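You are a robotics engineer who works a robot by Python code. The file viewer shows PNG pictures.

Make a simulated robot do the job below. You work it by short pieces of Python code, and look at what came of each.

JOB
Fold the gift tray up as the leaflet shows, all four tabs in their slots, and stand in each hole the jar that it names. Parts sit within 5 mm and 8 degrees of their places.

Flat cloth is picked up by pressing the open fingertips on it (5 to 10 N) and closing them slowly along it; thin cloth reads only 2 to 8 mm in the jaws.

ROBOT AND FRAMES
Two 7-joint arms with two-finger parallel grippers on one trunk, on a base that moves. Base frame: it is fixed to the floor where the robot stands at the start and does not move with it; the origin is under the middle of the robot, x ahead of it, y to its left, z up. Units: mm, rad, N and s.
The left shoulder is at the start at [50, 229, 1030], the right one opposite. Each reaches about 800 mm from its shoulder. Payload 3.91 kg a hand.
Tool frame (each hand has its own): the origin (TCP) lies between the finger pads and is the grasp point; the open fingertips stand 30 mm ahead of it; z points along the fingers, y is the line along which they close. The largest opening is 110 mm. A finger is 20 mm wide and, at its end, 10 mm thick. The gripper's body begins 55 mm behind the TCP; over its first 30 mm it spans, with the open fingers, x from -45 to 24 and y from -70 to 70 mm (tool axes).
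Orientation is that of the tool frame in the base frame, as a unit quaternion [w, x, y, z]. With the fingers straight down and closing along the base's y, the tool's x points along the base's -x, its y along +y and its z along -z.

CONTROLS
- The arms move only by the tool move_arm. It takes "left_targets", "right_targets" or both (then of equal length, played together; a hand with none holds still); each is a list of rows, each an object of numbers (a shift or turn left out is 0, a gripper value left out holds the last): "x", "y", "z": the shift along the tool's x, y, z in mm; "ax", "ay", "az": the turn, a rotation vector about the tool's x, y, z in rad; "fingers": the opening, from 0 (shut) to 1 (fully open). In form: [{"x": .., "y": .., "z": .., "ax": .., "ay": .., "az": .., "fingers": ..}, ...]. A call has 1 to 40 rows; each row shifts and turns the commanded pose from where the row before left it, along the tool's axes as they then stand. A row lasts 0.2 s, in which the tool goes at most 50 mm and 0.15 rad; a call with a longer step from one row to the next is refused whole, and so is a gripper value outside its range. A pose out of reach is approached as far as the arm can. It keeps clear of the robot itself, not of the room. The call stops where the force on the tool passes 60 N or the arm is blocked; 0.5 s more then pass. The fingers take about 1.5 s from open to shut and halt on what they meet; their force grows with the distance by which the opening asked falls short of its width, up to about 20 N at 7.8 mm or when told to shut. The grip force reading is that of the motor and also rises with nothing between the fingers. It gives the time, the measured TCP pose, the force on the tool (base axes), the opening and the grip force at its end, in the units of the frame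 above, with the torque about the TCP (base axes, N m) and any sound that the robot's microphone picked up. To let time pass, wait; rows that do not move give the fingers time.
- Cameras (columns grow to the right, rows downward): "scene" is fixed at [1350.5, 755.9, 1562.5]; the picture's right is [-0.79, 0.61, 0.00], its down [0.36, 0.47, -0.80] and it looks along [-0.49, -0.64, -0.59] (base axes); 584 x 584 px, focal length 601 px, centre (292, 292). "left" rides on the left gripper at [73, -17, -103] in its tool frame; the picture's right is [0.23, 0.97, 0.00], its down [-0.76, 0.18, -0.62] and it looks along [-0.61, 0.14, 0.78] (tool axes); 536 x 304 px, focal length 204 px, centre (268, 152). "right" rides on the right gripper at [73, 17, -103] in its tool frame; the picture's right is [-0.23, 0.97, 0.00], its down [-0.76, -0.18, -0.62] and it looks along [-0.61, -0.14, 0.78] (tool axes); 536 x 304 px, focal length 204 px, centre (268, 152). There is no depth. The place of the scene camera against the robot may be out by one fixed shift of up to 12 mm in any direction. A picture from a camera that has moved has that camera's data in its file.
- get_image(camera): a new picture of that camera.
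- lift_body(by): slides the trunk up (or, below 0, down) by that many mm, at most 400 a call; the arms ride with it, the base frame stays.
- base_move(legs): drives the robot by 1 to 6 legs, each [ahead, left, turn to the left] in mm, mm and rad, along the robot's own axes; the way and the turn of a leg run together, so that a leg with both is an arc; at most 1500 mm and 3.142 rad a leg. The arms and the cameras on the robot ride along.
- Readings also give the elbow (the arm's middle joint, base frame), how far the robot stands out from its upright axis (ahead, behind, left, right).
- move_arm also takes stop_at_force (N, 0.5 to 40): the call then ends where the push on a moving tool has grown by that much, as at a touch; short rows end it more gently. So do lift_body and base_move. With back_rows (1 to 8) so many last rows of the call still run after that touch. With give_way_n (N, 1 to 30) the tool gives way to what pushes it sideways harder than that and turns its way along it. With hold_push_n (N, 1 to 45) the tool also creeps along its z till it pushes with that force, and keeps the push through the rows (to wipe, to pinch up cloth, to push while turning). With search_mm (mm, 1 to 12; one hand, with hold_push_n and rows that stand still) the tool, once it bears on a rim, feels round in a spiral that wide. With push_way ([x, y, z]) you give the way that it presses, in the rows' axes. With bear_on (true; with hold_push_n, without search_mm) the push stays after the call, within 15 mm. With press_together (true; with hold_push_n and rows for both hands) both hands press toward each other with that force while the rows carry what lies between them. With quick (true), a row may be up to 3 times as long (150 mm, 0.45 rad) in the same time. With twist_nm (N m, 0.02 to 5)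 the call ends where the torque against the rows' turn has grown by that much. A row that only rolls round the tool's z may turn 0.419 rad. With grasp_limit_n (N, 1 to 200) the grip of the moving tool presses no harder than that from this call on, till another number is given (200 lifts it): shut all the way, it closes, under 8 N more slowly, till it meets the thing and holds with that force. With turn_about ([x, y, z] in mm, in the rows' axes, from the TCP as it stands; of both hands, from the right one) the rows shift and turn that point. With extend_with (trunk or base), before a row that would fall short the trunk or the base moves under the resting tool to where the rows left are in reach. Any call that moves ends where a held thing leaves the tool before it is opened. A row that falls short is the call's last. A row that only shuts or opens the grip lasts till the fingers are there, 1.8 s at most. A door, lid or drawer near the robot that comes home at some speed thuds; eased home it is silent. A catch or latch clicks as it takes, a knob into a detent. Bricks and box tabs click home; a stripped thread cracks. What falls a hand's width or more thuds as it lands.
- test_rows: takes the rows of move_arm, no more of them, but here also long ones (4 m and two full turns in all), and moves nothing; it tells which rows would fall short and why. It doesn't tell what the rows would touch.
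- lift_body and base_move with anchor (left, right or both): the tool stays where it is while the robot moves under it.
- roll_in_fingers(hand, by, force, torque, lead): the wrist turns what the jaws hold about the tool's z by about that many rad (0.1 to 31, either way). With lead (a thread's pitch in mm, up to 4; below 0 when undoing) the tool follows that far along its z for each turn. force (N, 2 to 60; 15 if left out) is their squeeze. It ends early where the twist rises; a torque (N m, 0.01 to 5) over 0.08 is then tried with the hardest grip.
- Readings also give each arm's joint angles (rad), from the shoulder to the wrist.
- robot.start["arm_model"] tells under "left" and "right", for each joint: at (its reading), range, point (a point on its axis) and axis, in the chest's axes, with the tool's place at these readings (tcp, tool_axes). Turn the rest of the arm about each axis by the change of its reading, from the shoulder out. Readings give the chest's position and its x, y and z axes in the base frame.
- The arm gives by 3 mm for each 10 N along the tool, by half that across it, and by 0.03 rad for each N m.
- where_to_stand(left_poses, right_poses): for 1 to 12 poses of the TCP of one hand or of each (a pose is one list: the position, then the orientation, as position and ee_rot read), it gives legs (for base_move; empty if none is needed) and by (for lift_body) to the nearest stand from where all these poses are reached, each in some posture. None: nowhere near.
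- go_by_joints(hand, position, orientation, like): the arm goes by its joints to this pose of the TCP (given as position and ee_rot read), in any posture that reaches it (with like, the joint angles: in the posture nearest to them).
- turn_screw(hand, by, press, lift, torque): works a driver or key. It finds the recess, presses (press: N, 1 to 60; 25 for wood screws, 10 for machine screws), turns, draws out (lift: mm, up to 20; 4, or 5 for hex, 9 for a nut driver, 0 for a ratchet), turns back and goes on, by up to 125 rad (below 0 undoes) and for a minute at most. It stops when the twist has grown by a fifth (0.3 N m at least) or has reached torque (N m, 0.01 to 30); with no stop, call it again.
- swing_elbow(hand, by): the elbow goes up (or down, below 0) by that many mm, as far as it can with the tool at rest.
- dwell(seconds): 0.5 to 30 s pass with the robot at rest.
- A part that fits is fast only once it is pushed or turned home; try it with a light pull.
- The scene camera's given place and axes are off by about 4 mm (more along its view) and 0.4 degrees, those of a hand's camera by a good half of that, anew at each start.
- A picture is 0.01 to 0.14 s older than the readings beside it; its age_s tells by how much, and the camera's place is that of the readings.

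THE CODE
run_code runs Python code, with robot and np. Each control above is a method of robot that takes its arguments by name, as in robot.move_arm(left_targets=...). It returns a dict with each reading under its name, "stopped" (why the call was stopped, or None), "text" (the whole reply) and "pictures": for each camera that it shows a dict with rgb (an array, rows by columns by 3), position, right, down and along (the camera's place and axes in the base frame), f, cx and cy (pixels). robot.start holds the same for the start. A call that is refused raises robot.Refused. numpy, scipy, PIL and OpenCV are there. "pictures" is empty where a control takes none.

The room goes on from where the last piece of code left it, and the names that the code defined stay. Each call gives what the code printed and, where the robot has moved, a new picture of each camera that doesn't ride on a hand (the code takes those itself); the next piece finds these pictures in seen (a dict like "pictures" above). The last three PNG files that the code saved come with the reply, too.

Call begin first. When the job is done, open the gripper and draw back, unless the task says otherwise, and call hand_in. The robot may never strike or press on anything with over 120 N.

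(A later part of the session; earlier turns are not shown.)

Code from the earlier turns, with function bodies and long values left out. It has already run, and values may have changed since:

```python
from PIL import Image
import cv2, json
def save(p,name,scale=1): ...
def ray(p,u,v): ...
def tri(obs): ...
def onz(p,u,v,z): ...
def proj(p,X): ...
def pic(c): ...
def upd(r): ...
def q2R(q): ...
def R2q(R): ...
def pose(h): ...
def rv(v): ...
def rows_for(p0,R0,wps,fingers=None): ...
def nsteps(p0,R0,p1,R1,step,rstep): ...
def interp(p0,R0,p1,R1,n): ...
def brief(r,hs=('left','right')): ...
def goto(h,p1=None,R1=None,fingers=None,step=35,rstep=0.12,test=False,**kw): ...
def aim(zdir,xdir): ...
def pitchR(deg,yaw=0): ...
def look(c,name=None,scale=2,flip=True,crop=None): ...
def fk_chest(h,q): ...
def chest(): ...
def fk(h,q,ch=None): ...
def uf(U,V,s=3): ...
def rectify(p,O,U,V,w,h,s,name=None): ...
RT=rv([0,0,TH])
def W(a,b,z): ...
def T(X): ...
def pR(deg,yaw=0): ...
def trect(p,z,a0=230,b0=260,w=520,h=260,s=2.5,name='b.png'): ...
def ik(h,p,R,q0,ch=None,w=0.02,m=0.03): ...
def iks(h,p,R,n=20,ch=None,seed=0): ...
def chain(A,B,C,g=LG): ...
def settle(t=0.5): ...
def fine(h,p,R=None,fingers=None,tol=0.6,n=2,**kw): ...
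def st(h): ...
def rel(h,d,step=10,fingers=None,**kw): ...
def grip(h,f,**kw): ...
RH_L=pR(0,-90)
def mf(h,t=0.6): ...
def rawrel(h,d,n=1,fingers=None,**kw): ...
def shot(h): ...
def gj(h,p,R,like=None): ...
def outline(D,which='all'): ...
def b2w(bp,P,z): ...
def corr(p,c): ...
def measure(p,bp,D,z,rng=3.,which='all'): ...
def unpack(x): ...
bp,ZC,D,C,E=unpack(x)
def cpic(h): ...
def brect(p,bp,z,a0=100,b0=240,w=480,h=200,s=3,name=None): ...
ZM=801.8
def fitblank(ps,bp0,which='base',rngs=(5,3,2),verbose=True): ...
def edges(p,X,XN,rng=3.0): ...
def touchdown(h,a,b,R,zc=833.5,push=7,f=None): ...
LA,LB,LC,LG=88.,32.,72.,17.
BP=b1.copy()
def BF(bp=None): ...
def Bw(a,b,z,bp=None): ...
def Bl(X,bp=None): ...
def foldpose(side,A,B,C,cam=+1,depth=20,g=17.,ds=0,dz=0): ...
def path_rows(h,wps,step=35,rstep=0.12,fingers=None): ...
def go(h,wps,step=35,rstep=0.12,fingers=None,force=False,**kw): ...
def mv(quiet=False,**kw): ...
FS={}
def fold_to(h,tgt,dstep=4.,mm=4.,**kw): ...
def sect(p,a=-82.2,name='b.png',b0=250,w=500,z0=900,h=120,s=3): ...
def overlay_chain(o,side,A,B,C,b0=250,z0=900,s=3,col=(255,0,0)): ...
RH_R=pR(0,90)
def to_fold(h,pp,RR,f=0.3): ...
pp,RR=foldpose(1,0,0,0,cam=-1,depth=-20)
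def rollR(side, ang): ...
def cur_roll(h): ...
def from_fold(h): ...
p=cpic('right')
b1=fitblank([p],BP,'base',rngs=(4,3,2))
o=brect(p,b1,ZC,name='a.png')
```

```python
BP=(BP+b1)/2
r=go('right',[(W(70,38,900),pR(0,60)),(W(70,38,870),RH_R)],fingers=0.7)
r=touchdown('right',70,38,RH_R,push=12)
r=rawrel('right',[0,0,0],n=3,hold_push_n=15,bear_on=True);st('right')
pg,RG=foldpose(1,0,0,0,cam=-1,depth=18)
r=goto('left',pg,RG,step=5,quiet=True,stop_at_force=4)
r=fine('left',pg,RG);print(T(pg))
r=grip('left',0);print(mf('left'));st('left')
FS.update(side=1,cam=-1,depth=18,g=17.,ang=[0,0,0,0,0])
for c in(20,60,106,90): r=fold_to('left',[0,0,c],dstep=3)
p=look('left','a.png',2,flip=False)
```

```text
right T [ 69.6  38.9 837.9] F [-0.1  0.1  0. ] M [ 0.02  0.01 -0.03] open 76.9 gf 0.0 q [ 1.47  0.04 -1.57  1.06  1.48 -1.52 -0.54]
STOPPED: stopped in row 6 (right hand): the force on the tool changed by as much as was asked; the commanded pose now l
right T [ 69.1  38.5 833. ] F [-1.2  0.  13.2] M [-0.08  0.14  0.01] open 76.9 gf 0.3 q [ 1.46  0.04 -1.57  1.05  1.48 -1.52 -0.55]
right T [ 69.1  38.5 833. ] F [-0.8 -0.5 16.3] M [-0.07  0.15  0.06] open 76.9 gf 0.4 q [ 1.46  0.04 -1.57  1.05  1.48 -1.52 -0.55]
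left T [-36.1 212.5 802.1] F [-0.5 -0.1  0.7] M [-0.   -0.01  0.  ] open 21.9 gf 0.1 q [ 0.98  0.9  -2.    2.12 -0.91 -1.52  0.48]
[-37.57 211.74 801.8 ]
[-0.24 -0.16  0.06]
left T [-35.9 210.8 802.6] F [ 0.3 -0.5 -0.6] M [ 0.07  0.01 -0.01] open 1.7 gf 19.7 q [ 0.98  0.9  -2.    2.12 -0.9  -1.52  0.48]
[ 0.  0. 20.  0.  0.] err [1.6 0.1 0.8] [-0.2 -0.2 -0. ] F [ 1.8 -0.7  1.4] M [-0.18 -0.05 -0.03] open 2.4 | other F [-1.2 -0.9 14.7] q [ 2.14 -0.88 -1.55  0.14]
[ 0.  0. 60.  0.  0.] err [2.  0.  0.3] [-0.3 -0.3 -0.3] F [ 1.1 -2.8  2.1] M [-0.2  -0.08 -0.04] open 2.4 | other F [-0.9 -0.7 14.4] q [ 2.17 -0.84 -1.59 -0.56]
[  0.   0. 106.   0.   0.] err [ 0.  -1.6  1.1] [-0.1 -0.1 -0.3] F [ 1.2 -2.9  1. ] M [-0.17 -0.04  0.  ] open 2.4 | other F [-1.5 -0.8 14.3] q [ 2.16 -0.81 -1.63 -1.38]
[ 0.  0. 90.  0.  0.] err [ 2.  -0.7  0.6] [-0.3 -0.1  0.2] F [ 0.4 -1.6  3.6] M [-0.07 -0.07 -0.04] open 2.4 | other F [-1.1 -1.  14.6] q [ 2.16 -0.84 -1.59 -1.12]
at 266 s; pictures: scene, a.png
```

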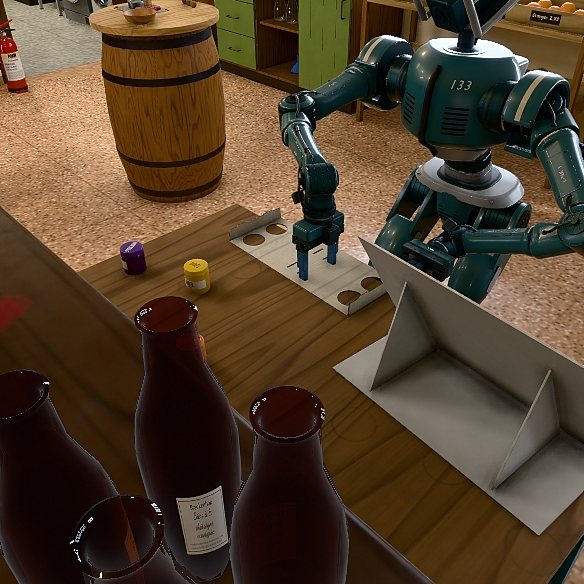

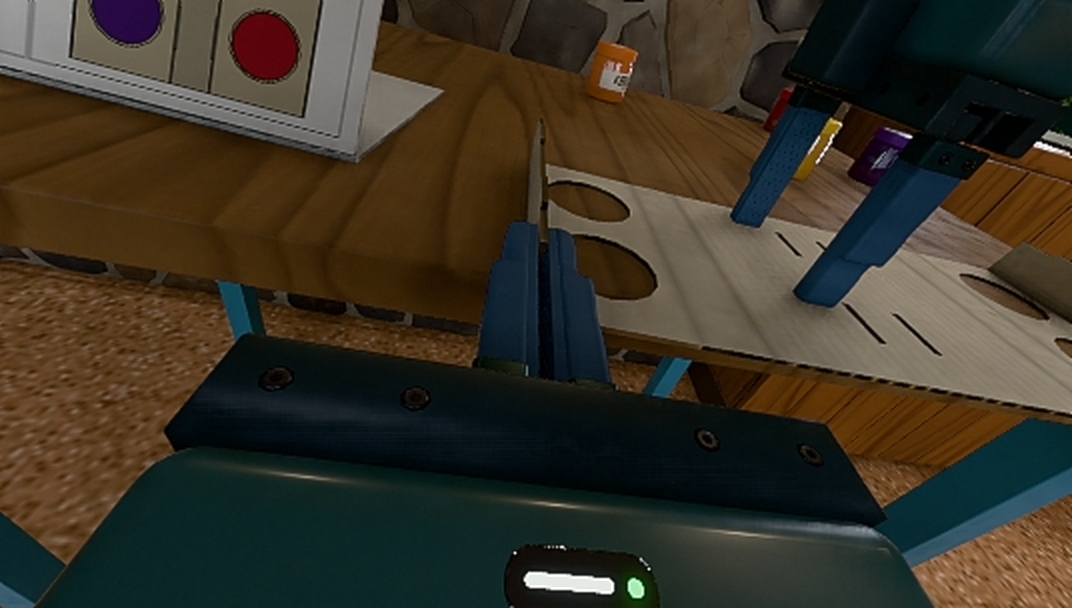

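```python
for b in(10,20,35): r=fold_to('left',[0,b,90],dstep=2.5)
p=cpic('left');o=sect(p,b0=240,w=220,z0=900,h=120,s=5);o=overlay_chain(o,1,0,35,90,b0=240,z0=900,s=5);Image.fromarray(o).save('b.png')
```

```text
[ 0. 10. 90.  0.  0.] err [ 1.1  0.2 -0.5] [-0.3 -0.1 -0.2] F [ 2.2 -2.  -0. ] M [-0.09 -0.   -0.02] open 2.4 | other F [-1.5 -1.1 14.6] q [ 2.2  -0.8  -1.62 -1.3 ]
[ 0. 20. 90.  0.  0.] err [ 1.2  0.8 -1.5] [-0.  -0.  -0.2] F [ 0.8 -2.3 -0.3] M [-0.1   0.01 -0.06] open 2.4 | other F [-1.  -0.9 14.8] q [ 2.23 -0.77 -1.64 -1.5 ]
[ 0. 35. 90.  0.  0.] err [0.7 3.7 0.1] [-0.3 -0.1  0.1] F [0.8 3.  1.2] M [ 0.01 -0.04  0.03] open 2.0 | other F [ 0.9 -0.  14.1] q [ 2.27 -0.72 -1.68 -1.8 ]
at 272 s; pictures: scene, b.png
```

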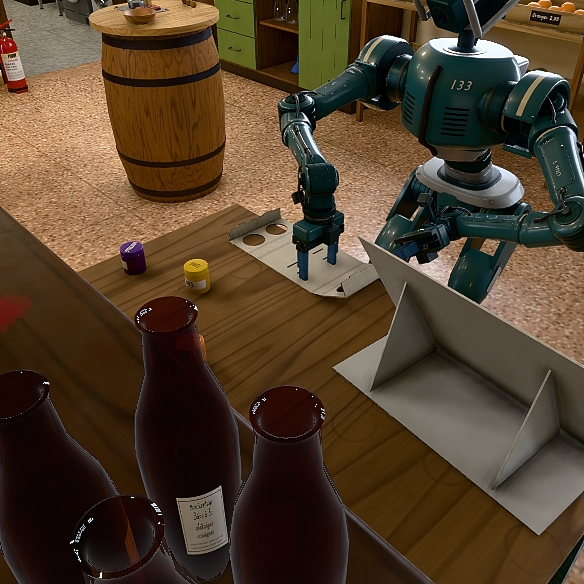

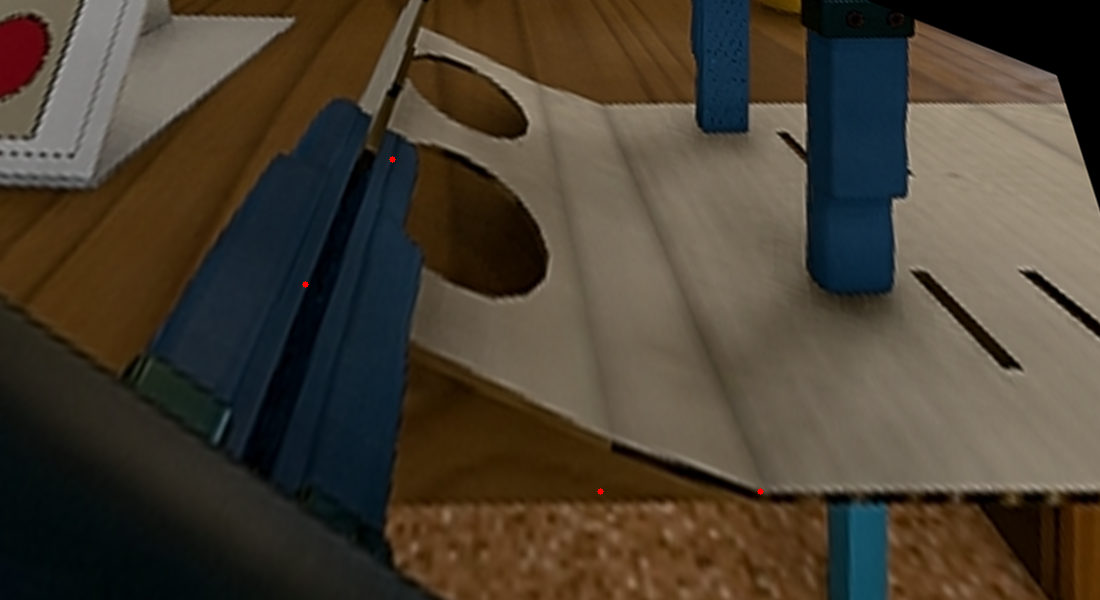

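```python
def showsect(h,side,A,B,C,name='b.png',a=-82.2):
    p=cpic(h);b0=200 if side==1 else 20
    o=sect(p,a=a,b0=b0,w=220,z0=900,h=120,s=5);o=overlay_chain(o,side,A,B,C,b0=b0,z0=900,s=5);Image.fromarray(o).save(name);return p
for b in(45,55): r=fold_to('left',[0,b,90],dstep=2.5)
p=showsect('left',1,0,55,90,'a.png')
for b in(65,75): r=fold_to('left',[0,b,90],dstep=2.5)
p=showsect('left',1,0,75,90)
```

```text
[ 0. 45. 90.  0.  0.] err [0.4 3.1 0.6] [ 0.  -0.4  0.5] F [-3.1  7.7  4.5] M [ 0.06 -0.07  0.07] open 1.9 | other F [-0.4 -1.2 14.3] q [ 2.28 -0.69 -1.72 -2.  ]
[ 0. 55. 90.  0.  0.] err [1.7 6.5 2.4] [ 0.1 -0.5  0.7] F [-3.9  8.7  6.6] M [ 0.13 -0.    0.12] open 1.9 | other F [-0.6 -2.4 15.7] q [ 2.28 -0.68 -1.74 -2.21]
[ 0. 65. 90.  0.  0.] err [1.4 3.8 1.5] [ 0.1 -0.1  0.3] F [-3.   4.6  5.2] M [ 0.06 -0.03  0.13] open 1.9 | other F [-0.5 -2.  15.7] q [ 2.28 -0.64 -1.77 -2.38]
[ 0. 75. 90.  0.  0.] err [0.6 2.  1.2] [-0.3 -0.4  0.3] F [-1.1  2.6  4.8] M [0.06 0.02 0.24] open 1.9 | other F [-0.9 -2.1 16. ] q [ 2.26 -0.6  -1.82 -2.54]
at 279 s; pictures: scene, a.png, b.png
```

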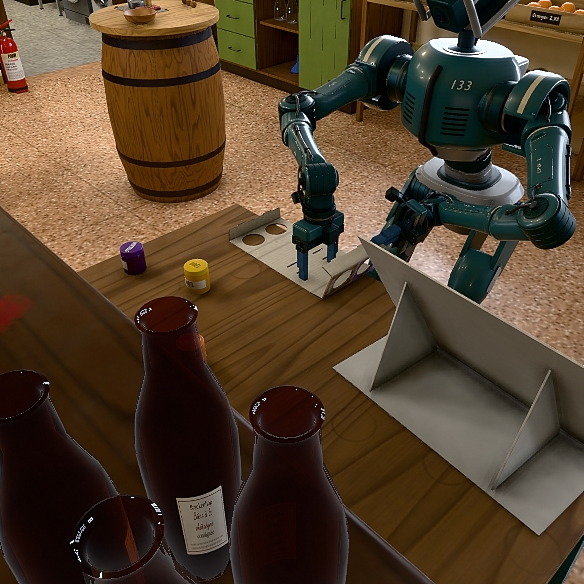

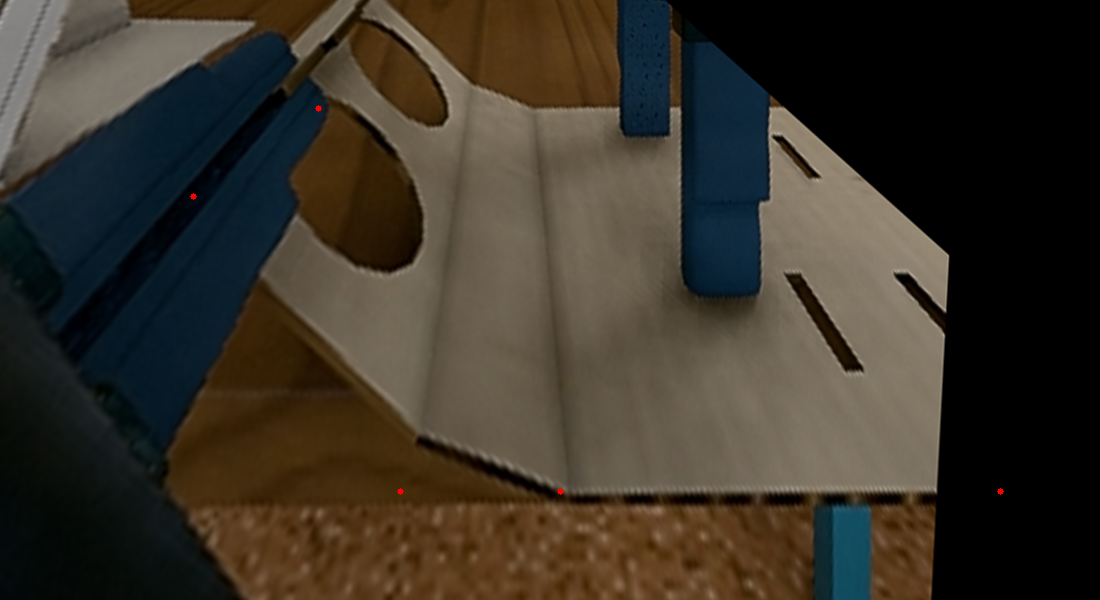

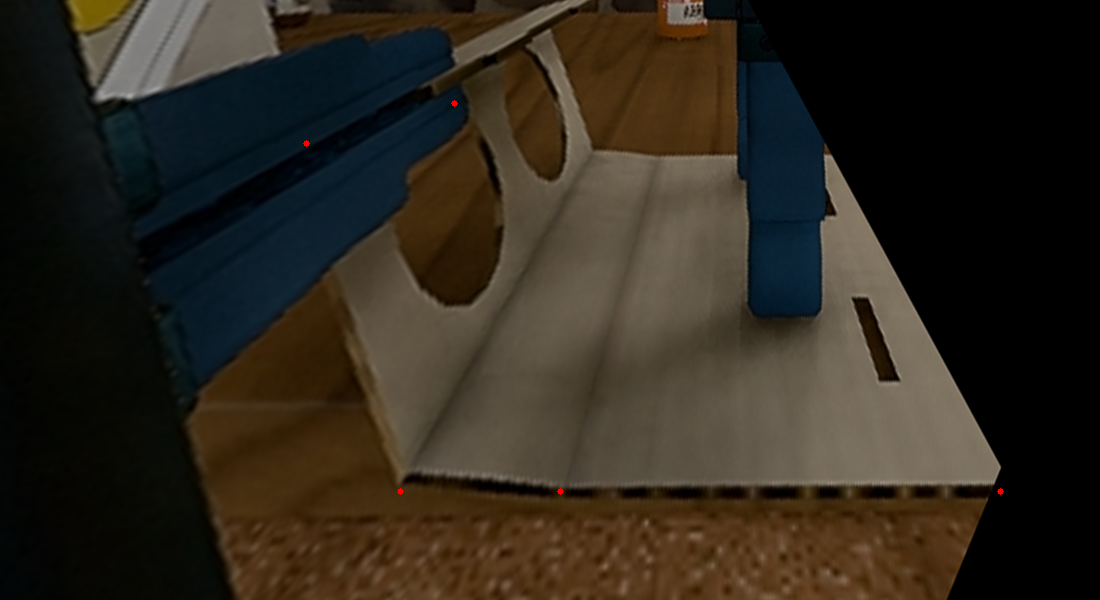

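```python
for b in(90,104): r=fold_to('left',[0,b,90],dstep=2.5)
p=showsect('left',1,0,104,90,'a.png')
r=fold_to('left',[0,90,90],dstep=2.5)
r=grip('left',0.25)
r=rel('left',[-38,0,0],step=8);settle();st('left')
p=showsect('left',1,0,90,90,'b.png')
```

```text
[ 0. 90. 90.  0.  0.] err [0.2 2.3 2.3] [-0.2 -0.1  0.2] F [-1.3  0.9  4.2] M [ 0.08 -0.04  0.03] open 1.9 | other F [-0.7 -1.8 14.2] q [ 2.23 -0.54 -1.88 -2.78]
[  0. 104.  90.   0.   0.] err [0.3 2.2 1.3] [ 0.  -0.2  0.2] F [-0.4 -0.3  3.9] M [ 0.03 -0.06  0.03] open 2.0 | other F [-0.5 -1.5 14.2] q [ 2.18 -0.48 -1.92 -2.98]
[ 0. 90. 90.  0.  0.] err [0.8 0.7 0.3] [-0.2  0.1  0.1] F [-1.6  0.2  2.1] M [-0.01 -0.01 -0.02] open 2.0 | other F [-0.7 -1.6 14.6] q [ 2.23 -0.54 -1.87 -2.78]
left T [-75.1 108.6 874.8] F [-0.  -0.5  0.7] M [-0.02  0.02  0.03] open 26.9 gf 0.0 q [ 1.24  0.48 -2.16  2.31 -0.62 -2.   -2.82]
at 288 s; pictures: scene, a.png, b.png
```

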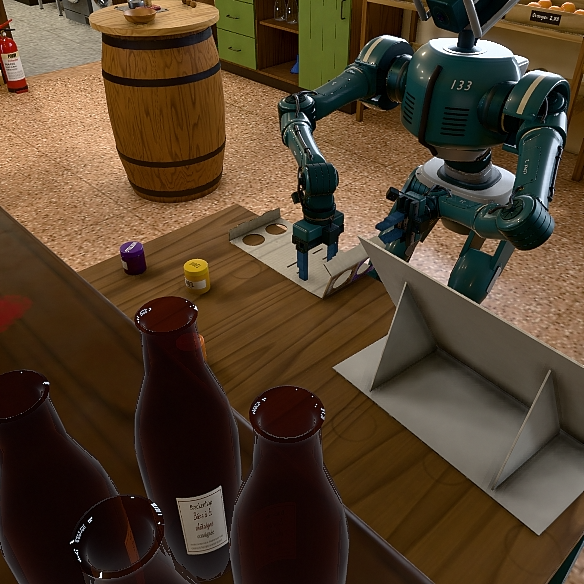

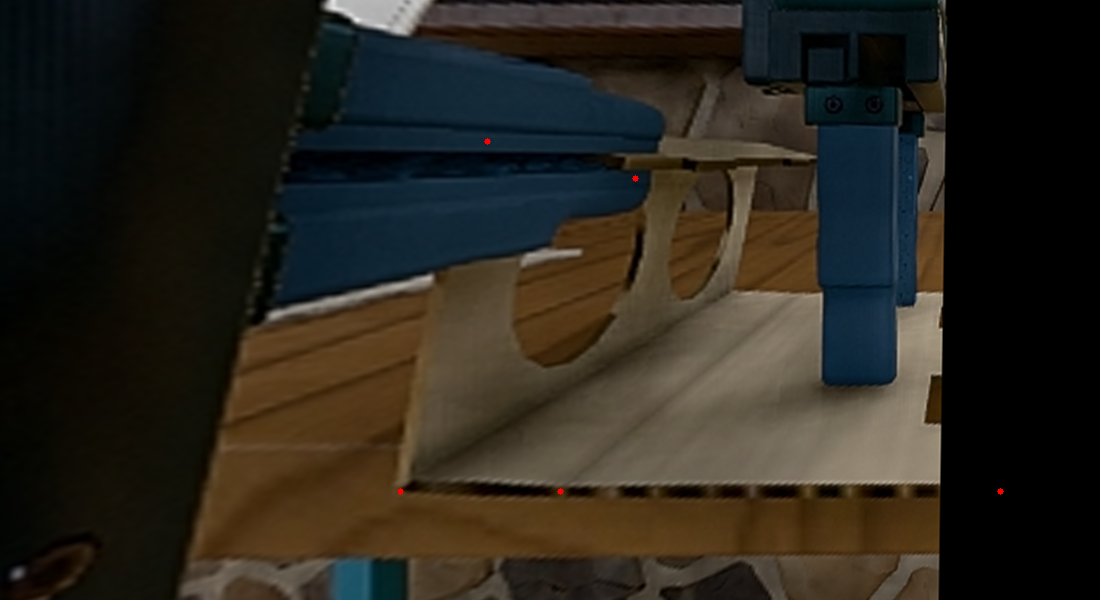

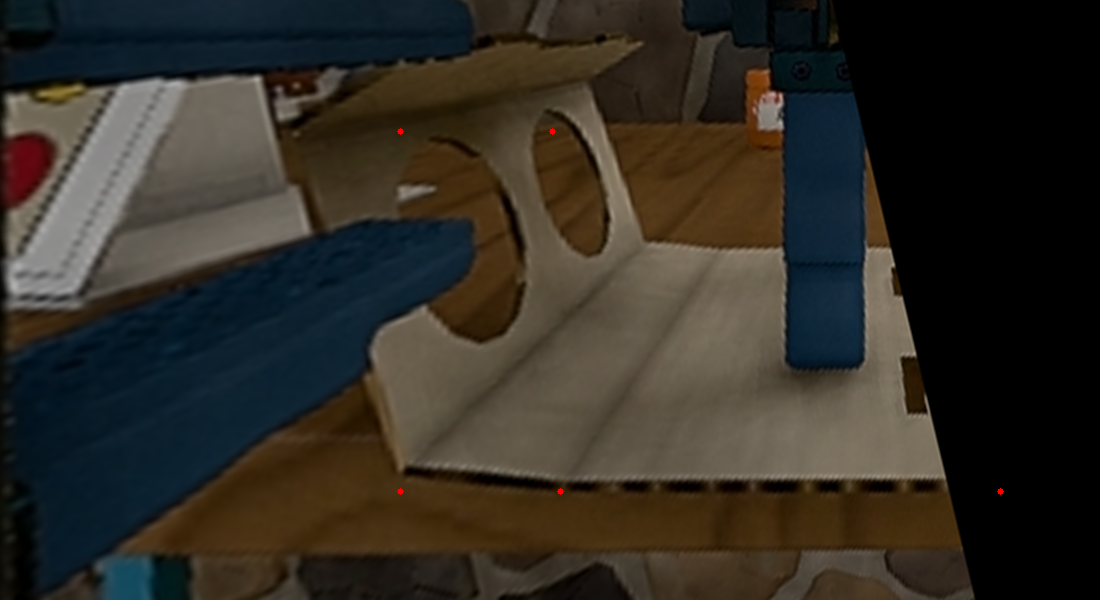

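```python
r=rel('right',[0,0,20])
r=go('right',[(W(70,0,920),None),(W(60,-120,970),pR(10,40))])
pp,RR=foldpose(-1,0,0,85,cam=1,depth=-22)
to_fold('right',pp,RR,0.25)
st('left')
t=T(pose('left')[0]);R=pose('left')[1]
r=go('left',[(W(-75,200,875),rollR(1,150))]);st('left')
from_fold('left')
```

```text
right T [ -84.6 -190.9  819.7] F [ 0.2  0.4 -0.1] M [ 0.    0.   -0.04] open 27.4 gf 0.0 q [ 0.62  1.01 -1.7   2.29 -1.06 -1.52  1.95]
left T [-73.4 107.9 873.3] F [-0.   0.6 -0.7] M [-0.01  0.01 -0.01] open 26.9 gf 0.0 q [ 1.24  0.48 -2.15  2.32 -0.61 -2.   -2.83]
left T [-74.3 199.3 874.5] F [-0.  -0.1  0.1] M [ 0.04 -0.01  0.03] open 26.9 gf 0.0 q [ 1.12  0.94 -2.06  2.43 -0.83 -1.68 -2.33]
left T [ 50.  222.4 988.5] F [-0.2 -0.3 -0.1] M [-0.01 -0.02 -0.02] open 26.9 gf 0.1 q [ 1.47  0.94 -1.21  2.    1.17 -1.44  0.84]
at 313 s; pictures: scene
```

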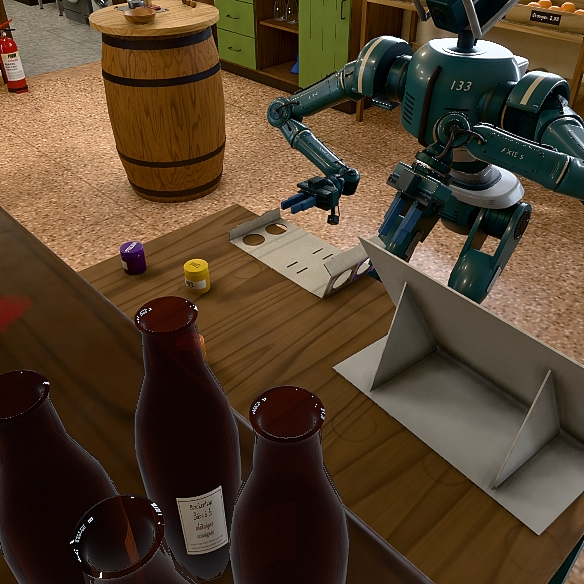

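```python
r=go('left',[(W(20,10,960),pR(5,-10))],fingers=0.7);settle()
p=cpic('left');b1=fitblank([p],BP,'base',rngs=(4,3,2))
o=brect(p,b1,ZC,name='a.png')
r=go('left',[(W(70,22,930),pR(0,-70)),(W(70,22,870),RH_L)]);settle()
p=cpic('left');b2=fitblank([p],b1,'base',rngs=(3,2))
r=touchdown('left',70,22,RH_L,push=12)
r=rawrel('left',[0,0,0],n=3,hold_push_n=20,bear_on=True);st('left')
p=cpic('left');b3=fitblank([p],b1,'base',rngs=(3,2))
BP=(b1+b2+b3)/3
p=cpic('right');o=sect(p,b0=-60,w=200,z0=860,h=80,s=6);o=overlay_chain(o,-1,0,0,85,b0=-60,z0=860,s=6);Image.fromarray(o).save('b.png')
```

```text
blank [51.7  -0.27] -0.62 n 94 rms 0.56
blank [51.79  0.04] -0.65 n 73 rms 0.62
left T [ 70.9  23.7 839.6] F [ 0.2  0.3 -0.2] M [-0.02  0.   -0.04] open 77.1 gf 0.0 q [ 1.4   0.14 -1.45  1.16  1.38 -1.59 -0.58]
STOPPED: stopped in row 7 (left hand): the force on the tool changed by as much as was asked; the commanded pose now li
left T [ 69.3  22.5 833. ] F [-0.3  1.4 13.2] M [ 0.05  0.22 -0.04] open 77.3 gf 0.2 q [ 1.39  0.13 -1.45  1.14  1.37 -1.58 -0.59]
left T [ 69.3  22.5 833. ] F [-2.   1.9 19.8] M [ 0.1   0.38 -0.04] open 77.3 gf 0.2 q [ 1.39  0.13 -1.45  1.14  1.37 -1.58 -0.59]
blank [51.22  1.02] -0.65 n 60 rms 0.53
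at 324 s; pictures: scene, a.png, b.png
```

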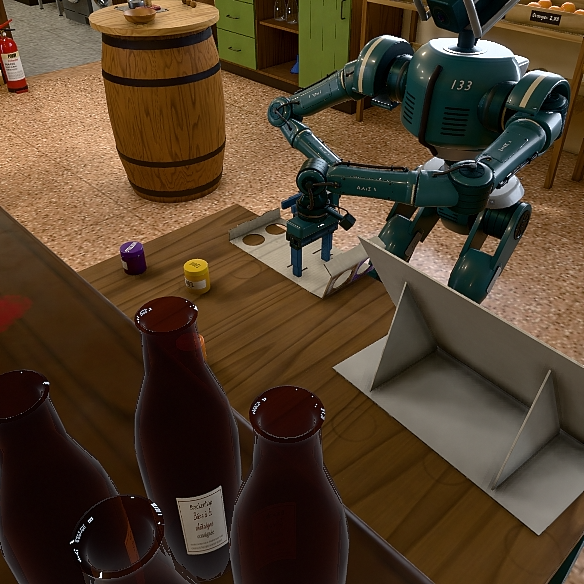

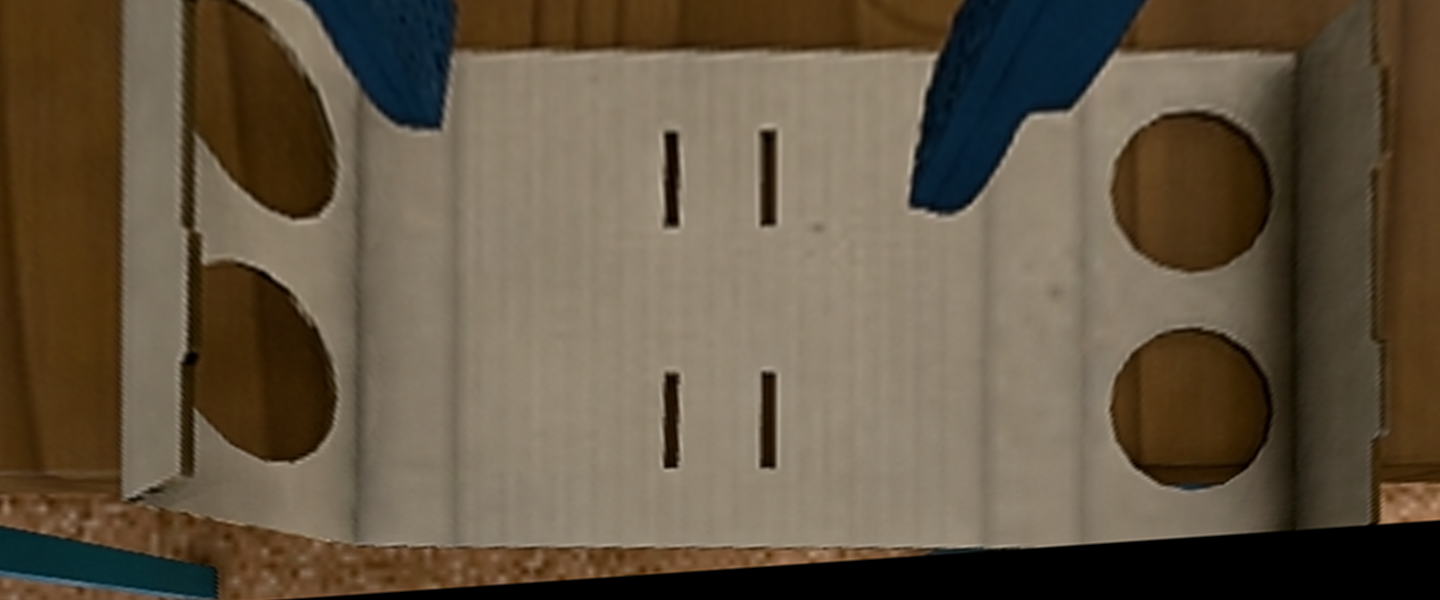

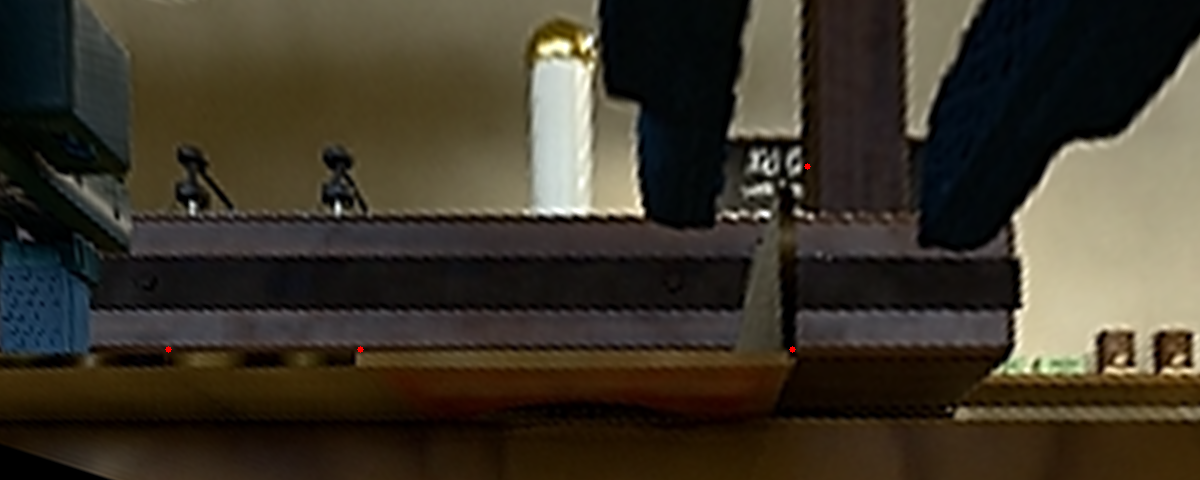

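```python
pg,RG=foldpose(-1,0,0,90,cam=1,depth=23)
r=goto('right',pg-BF()[1][:,0]*40,RG,step=5,quiet=True)
r=goto('right',pg,RG,step=5,quiet=True,stop_at_force=4)
r=fine('right',pg,RG);print(T(pg))
r=grip('right',0);print(mf('right'));st('right')
FS.update(side=-1,cam=1,depth=23,g=17.,ang=[0,0,90,0,0])
for k in([8,12,90],[8,35,90],[4,60,90],[0,85,90],[0,112,90]): r=fold_to('right',k,dstep=2.5)
p=showsect('right',-1,0,112,90,'a.png')
```

```text
right T [ -37.9 -191.5  821. ] F [ 0.  -0.7  0.9] M [ 0.    0.01 -0.03] open 27.4 gf 0.1 q [ 0.68  0.98 -1.63  2.18 -0.96 -1.4   1.89]
[ -38.07 -190.75  818.8 ]
[0.94 2.69 0.17]
right T [ -37.8 -191.3  821.8] F [ 0.8  3.  -0.4] M [ 0.07 -0.02  0.03] open 1.9 gf 20.0 q [ 0.68  0.98 -1.63  2.18 -0.96 -1.4   1.89]
[ 8. 12. 90.  0.  0.] err [ 1.6 -1.7  0.4] [-0.2 -0.4 -0.3] F [-1.6 -1.8  0.2] M [-0.03 -0.14  0.09] open 2.3 | other F [-0.9  1.9 19.2] q [ 2.26 -0.89 -1.46  1.47]
[ 8. 35. 90.  0.  0.] err [-0.3 -2.9  2.3] [-0.4 -0.3 -0.2] F [-0.3 -4.7  2.4] M [-0.07 -0.    0.  ] open 2.3 | other F [-0.6  2.  19.4] q [ 2.31 -0.82 -1.53  1.  ]
[ 4. 60. 90.  0.  0.] err [-0.  -3.1  4.1] [-0.1 -0.5 -0.3] F [-2.7 -6.1  6.2] M [-0.13  0.02 -0.04] open 2.3 | other F [ 2.6  0.9 20.2] q [ 2.31 -0.78 -1.62  0.6 ]
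[ 0. 85. 90.  0.  0.] err [ 0.6 -0.9  3.4] [-0.  -0.3 -0.3] F [-0.2 -1.7  4.2] M [-0.09  0.04  0.02] open 2.3 | other F [ 1.5  0.9 20.6] q [ 2.27 -0.73 -1.71  0.23]
[  0. 112.  90.   0.   0.] err [ 0.1 -0.9  4.9] [-0.2 -0.  -0.2] F [-2.5  0.1  3.2] M [-0.05  0.   -0.04] open 2.3 | other F [ 2.   0.8 20.7] q [ 2.19 -0.68 -1.8  -0.19]
at 346 s; pictures: scene, a.png
```

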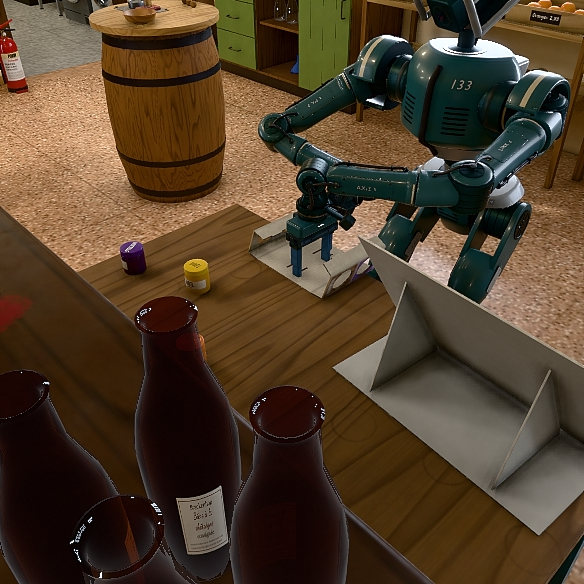

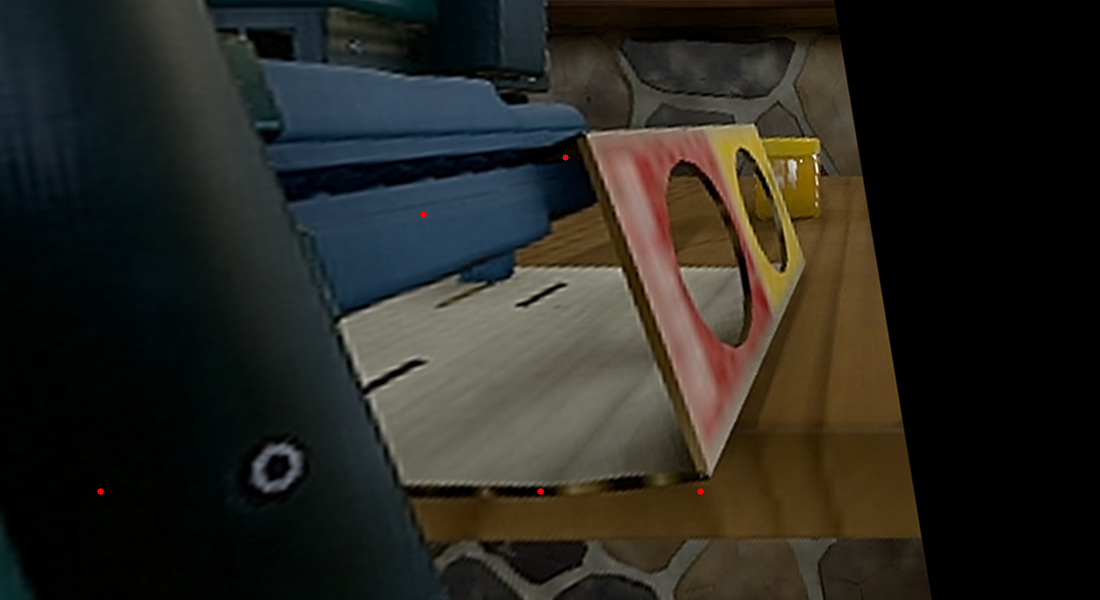

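```python
r=fold_to('right',[4,90,90],dstep=2.5)
r=fold_to('right',[4,76,86],dstep=2.5)
r=grip('right',0.2);settle();st('right')
p=showsect('right',-1,4,76,86,'a.png')
```

```text
[ 4. 90. 90.  0.  0.] err [-0.4 -0.5  2.3] [-0.1  0.1 -0.1] F [-0.9 -0.6  1.3] M [0.   0.04 0.02] open 2.2 | other F [ 1.6  0.8 21. ] q [ 2.25 -0.72 -1.73  0.07]
[ 4. 76. 86.  0.  0.] err [0.1 0.2 1.3] [ 0.1 -0.1 -0.1] F [-1.1 -0.8  1.5] M [0.01 0.03 0.01] open 2.2 | other F [ 1.3  0.8 20.9] q [ 2.28 -0.75 -1.66  0.36]
right T [ -36.7 -114.4  880.2] F [-0.  -0.2  0.5] M [0.   0.   0.01] open 22.0 gf 0.1 q [ 0.94  0.74 -1.76  2.28 -0.75 -1.66  0.37]
at 352 s; pictures: scene, a.png
```

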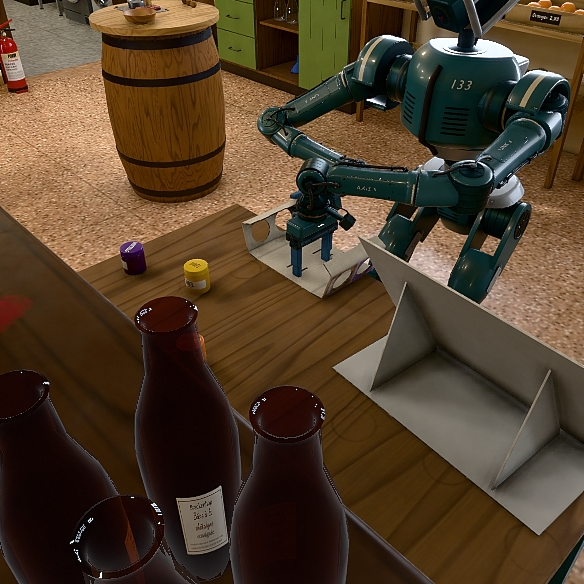

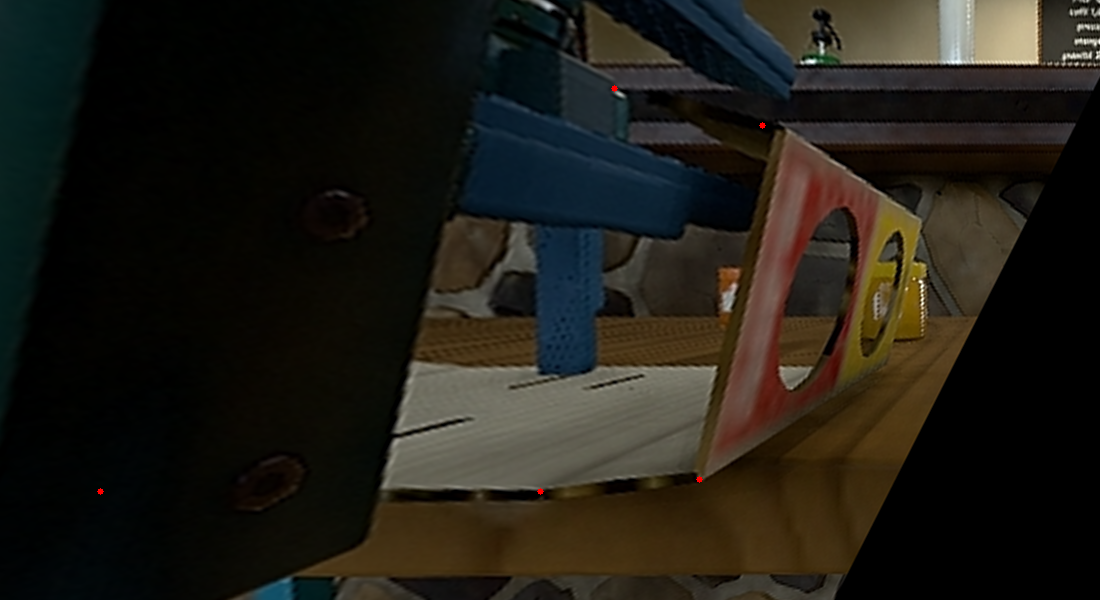

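```python
k=[4,73.5,88]
pg,RG=foldpose(-1,*k,cam=1,depth=23,g=15.5)
r=fine('right',pg,RG,n=3);print(T(pg))
r=grip('right',0);print(mf('right'));st('right')
FS.update(side=-1,cam=1,depth=23,g=15.5,ang=k+[0,0])
p=showsect('right',-1,*k,'a.png')
for k in([10,88,90],[35,90,90],[60,90,90],[75,94,92]): r=fold_to('right',k,dstep=2.5)
p=showsect('right',-1,*k,'b.png')
look('left','c.png',3)
```

```text
right T [ -36.7 -119.4  878. ] F [ 0.1 -1.   0.6] M [ 0.01  0.04 -0.01] open 22.0 gf 0.1 q [ 0.93  0.75 -1.75  2.28 -0.76 -1.65  0.38]
[ -37.27 -119.25  878.21]
[ 0.14 -0.11  0.56]
right T [ -35.9 -118.6  878.1] F [-0.  -0.3  0.4] M [-0.01  0.07  0.05] open 1.9 gf 19.4 q [ 0.93  0.75 -1.75  2.29 -0.76 -1.65  0.38]
[10. 88. 90.  0.  0.] err [ 1.6  1.6 -0.3] [ 0.1 -0.2 -0.1] F [0.8 0.2 1.7] M [-0.03  0.04  0.01] open 1.9 | other F [ 0.4  1.  20.9] q [ 2.24 -0.71 -1.74  0.  ]
[35. 90. 90.  0.  0.] err [ 2.  -0.3 -0.8] [ 0.2 -0.1  0. ] F [ 0.3 -0.9  0.2] M [-0.01  0.09  0.01] open 1.9 | other F [ 0.8  0.6 19.2] q [ 2.17 -0.68 -1.81 -0.46]
[60. 90. 90.  0.  0.] err [ 1.7  1.6 -1. ] [-0.1 -0.1 -0.1] F [-2.6 -0.9 -0.2] M [ 0.02  0.06 -0.04] open 1.9 | other F [ 1.1  1.2 20.5] q [ 2.06 -0.7  -1.8  -0.91]
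[75. 94. 92.  0.  0.] err [ 1.  -0.3  0.5] [ 0.2 -0.1 -0.1] F [ 0.4 -0.4  0.4] M [ 0.05  0.12 -0.06] open 1.9 | other F [ 0.5  1.3 20.9] q [ 1.99 -0.75 -1.77 -1.26]
at 369 s; pictures: scene, a.png, b.png, c.png
```

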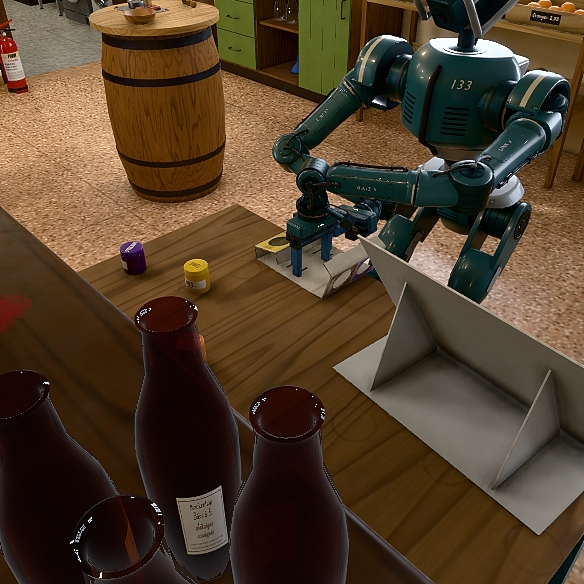

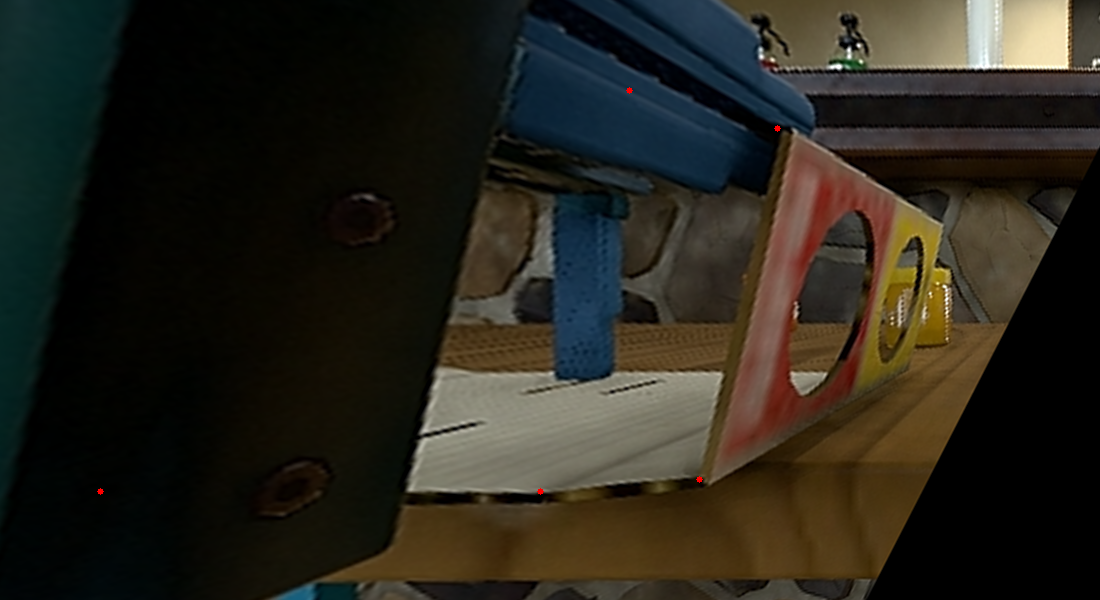

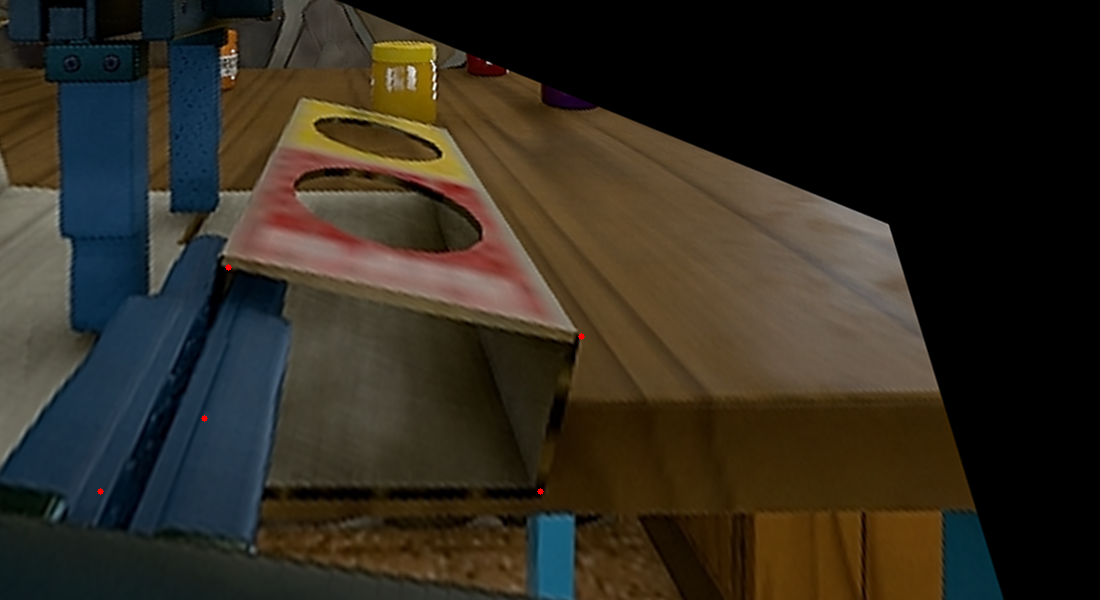

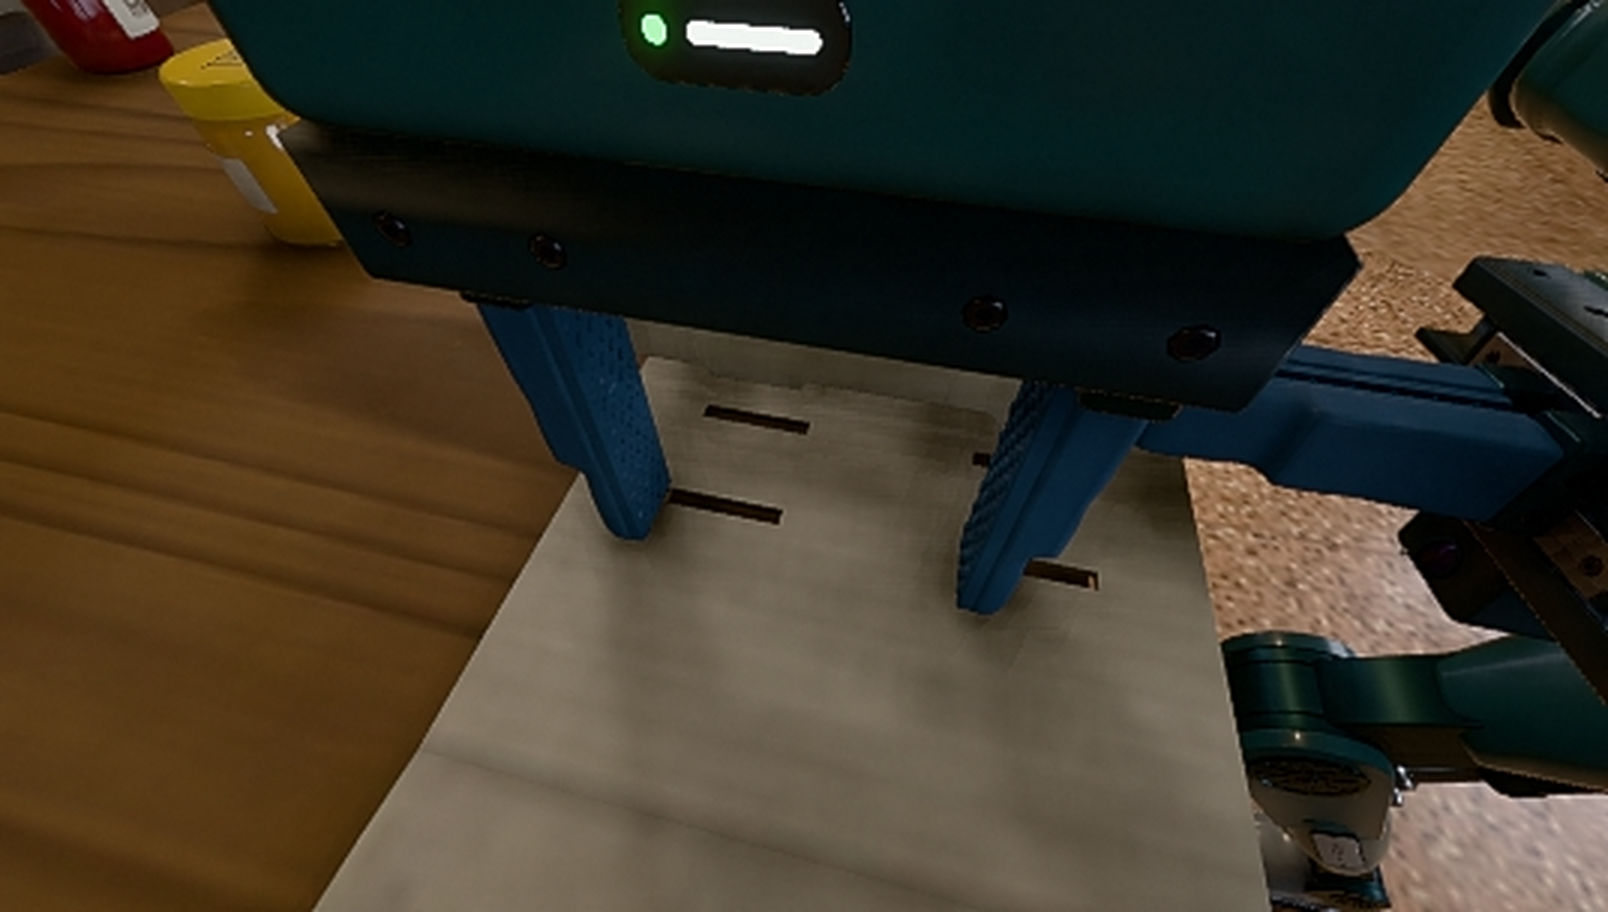

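```python
r=fold_to('right',[90,90,90,0,5.5],dstep=1.5,mm=2)
print('tcp in blank',Bl(pose('right')[0]))
pL=cpic('left');pR_=cpic('right')
b3=fitblank([pL],BP,'base',rngs=(2,1.5))
def zoom(p,X,r,name,s=8,pts=(),flip=False):
    u,v=proj(p,X);u0,v0=int(u-r[0]),int(v-r[1])
    a=np.array(Image.fromarray(p['rgb']).crop((u0,v0,u0+2*r[0],v0+2*r[1])).resize((2*r[0]*s,2*r[1]*s),Image.BICUBIC))
    a=np.clip((a/255.)**0.75*255*1.1,0,255).astype(np.uint8)
    for P in pts:
        w=(proj(p,P)-[u0,v0])*s;cv2.circle(a,(int(w[0]),int(w[1])),2,(255,0,0),-1)
    if flip:a=a[::-1,::-1]
    Image.fromarray(np.ascontiguousarray(a)).save(name)
def slotpts(side): return [Bw(sa*40+e*15.9,side*16+f*2.35,ZC) for sa in(1,-1) for e in(1,-1) for f in(1,-1)]
zoom(pL,Bw(5,-16,ZC),(80,40),'a.png',pts=slotpts(-1),flip=True)
zoom(pR_,Bw(-10,-16,ZC),(60,50),'b.png',pts=slotpts(-1))
```

```text
[90.  90.  90.   0.   5.5] err [1.1 1.5 0.2] [ 0.4 -0.1 -0.1] F [ 0.8 -1.2  0.4] M [ 0.06  0.08 -0.05] open 1.9 | other F [ 0.7  1.4 21.5] q [ 1.95 -0.73 -1.79 -1.38]
tcp in blank [-86.4  -14.54 824.  ]
blank [51.19  0.85] -0.74 n 37 rms 0.63
at 371 s; pictures: scene, a.png, b.png
```

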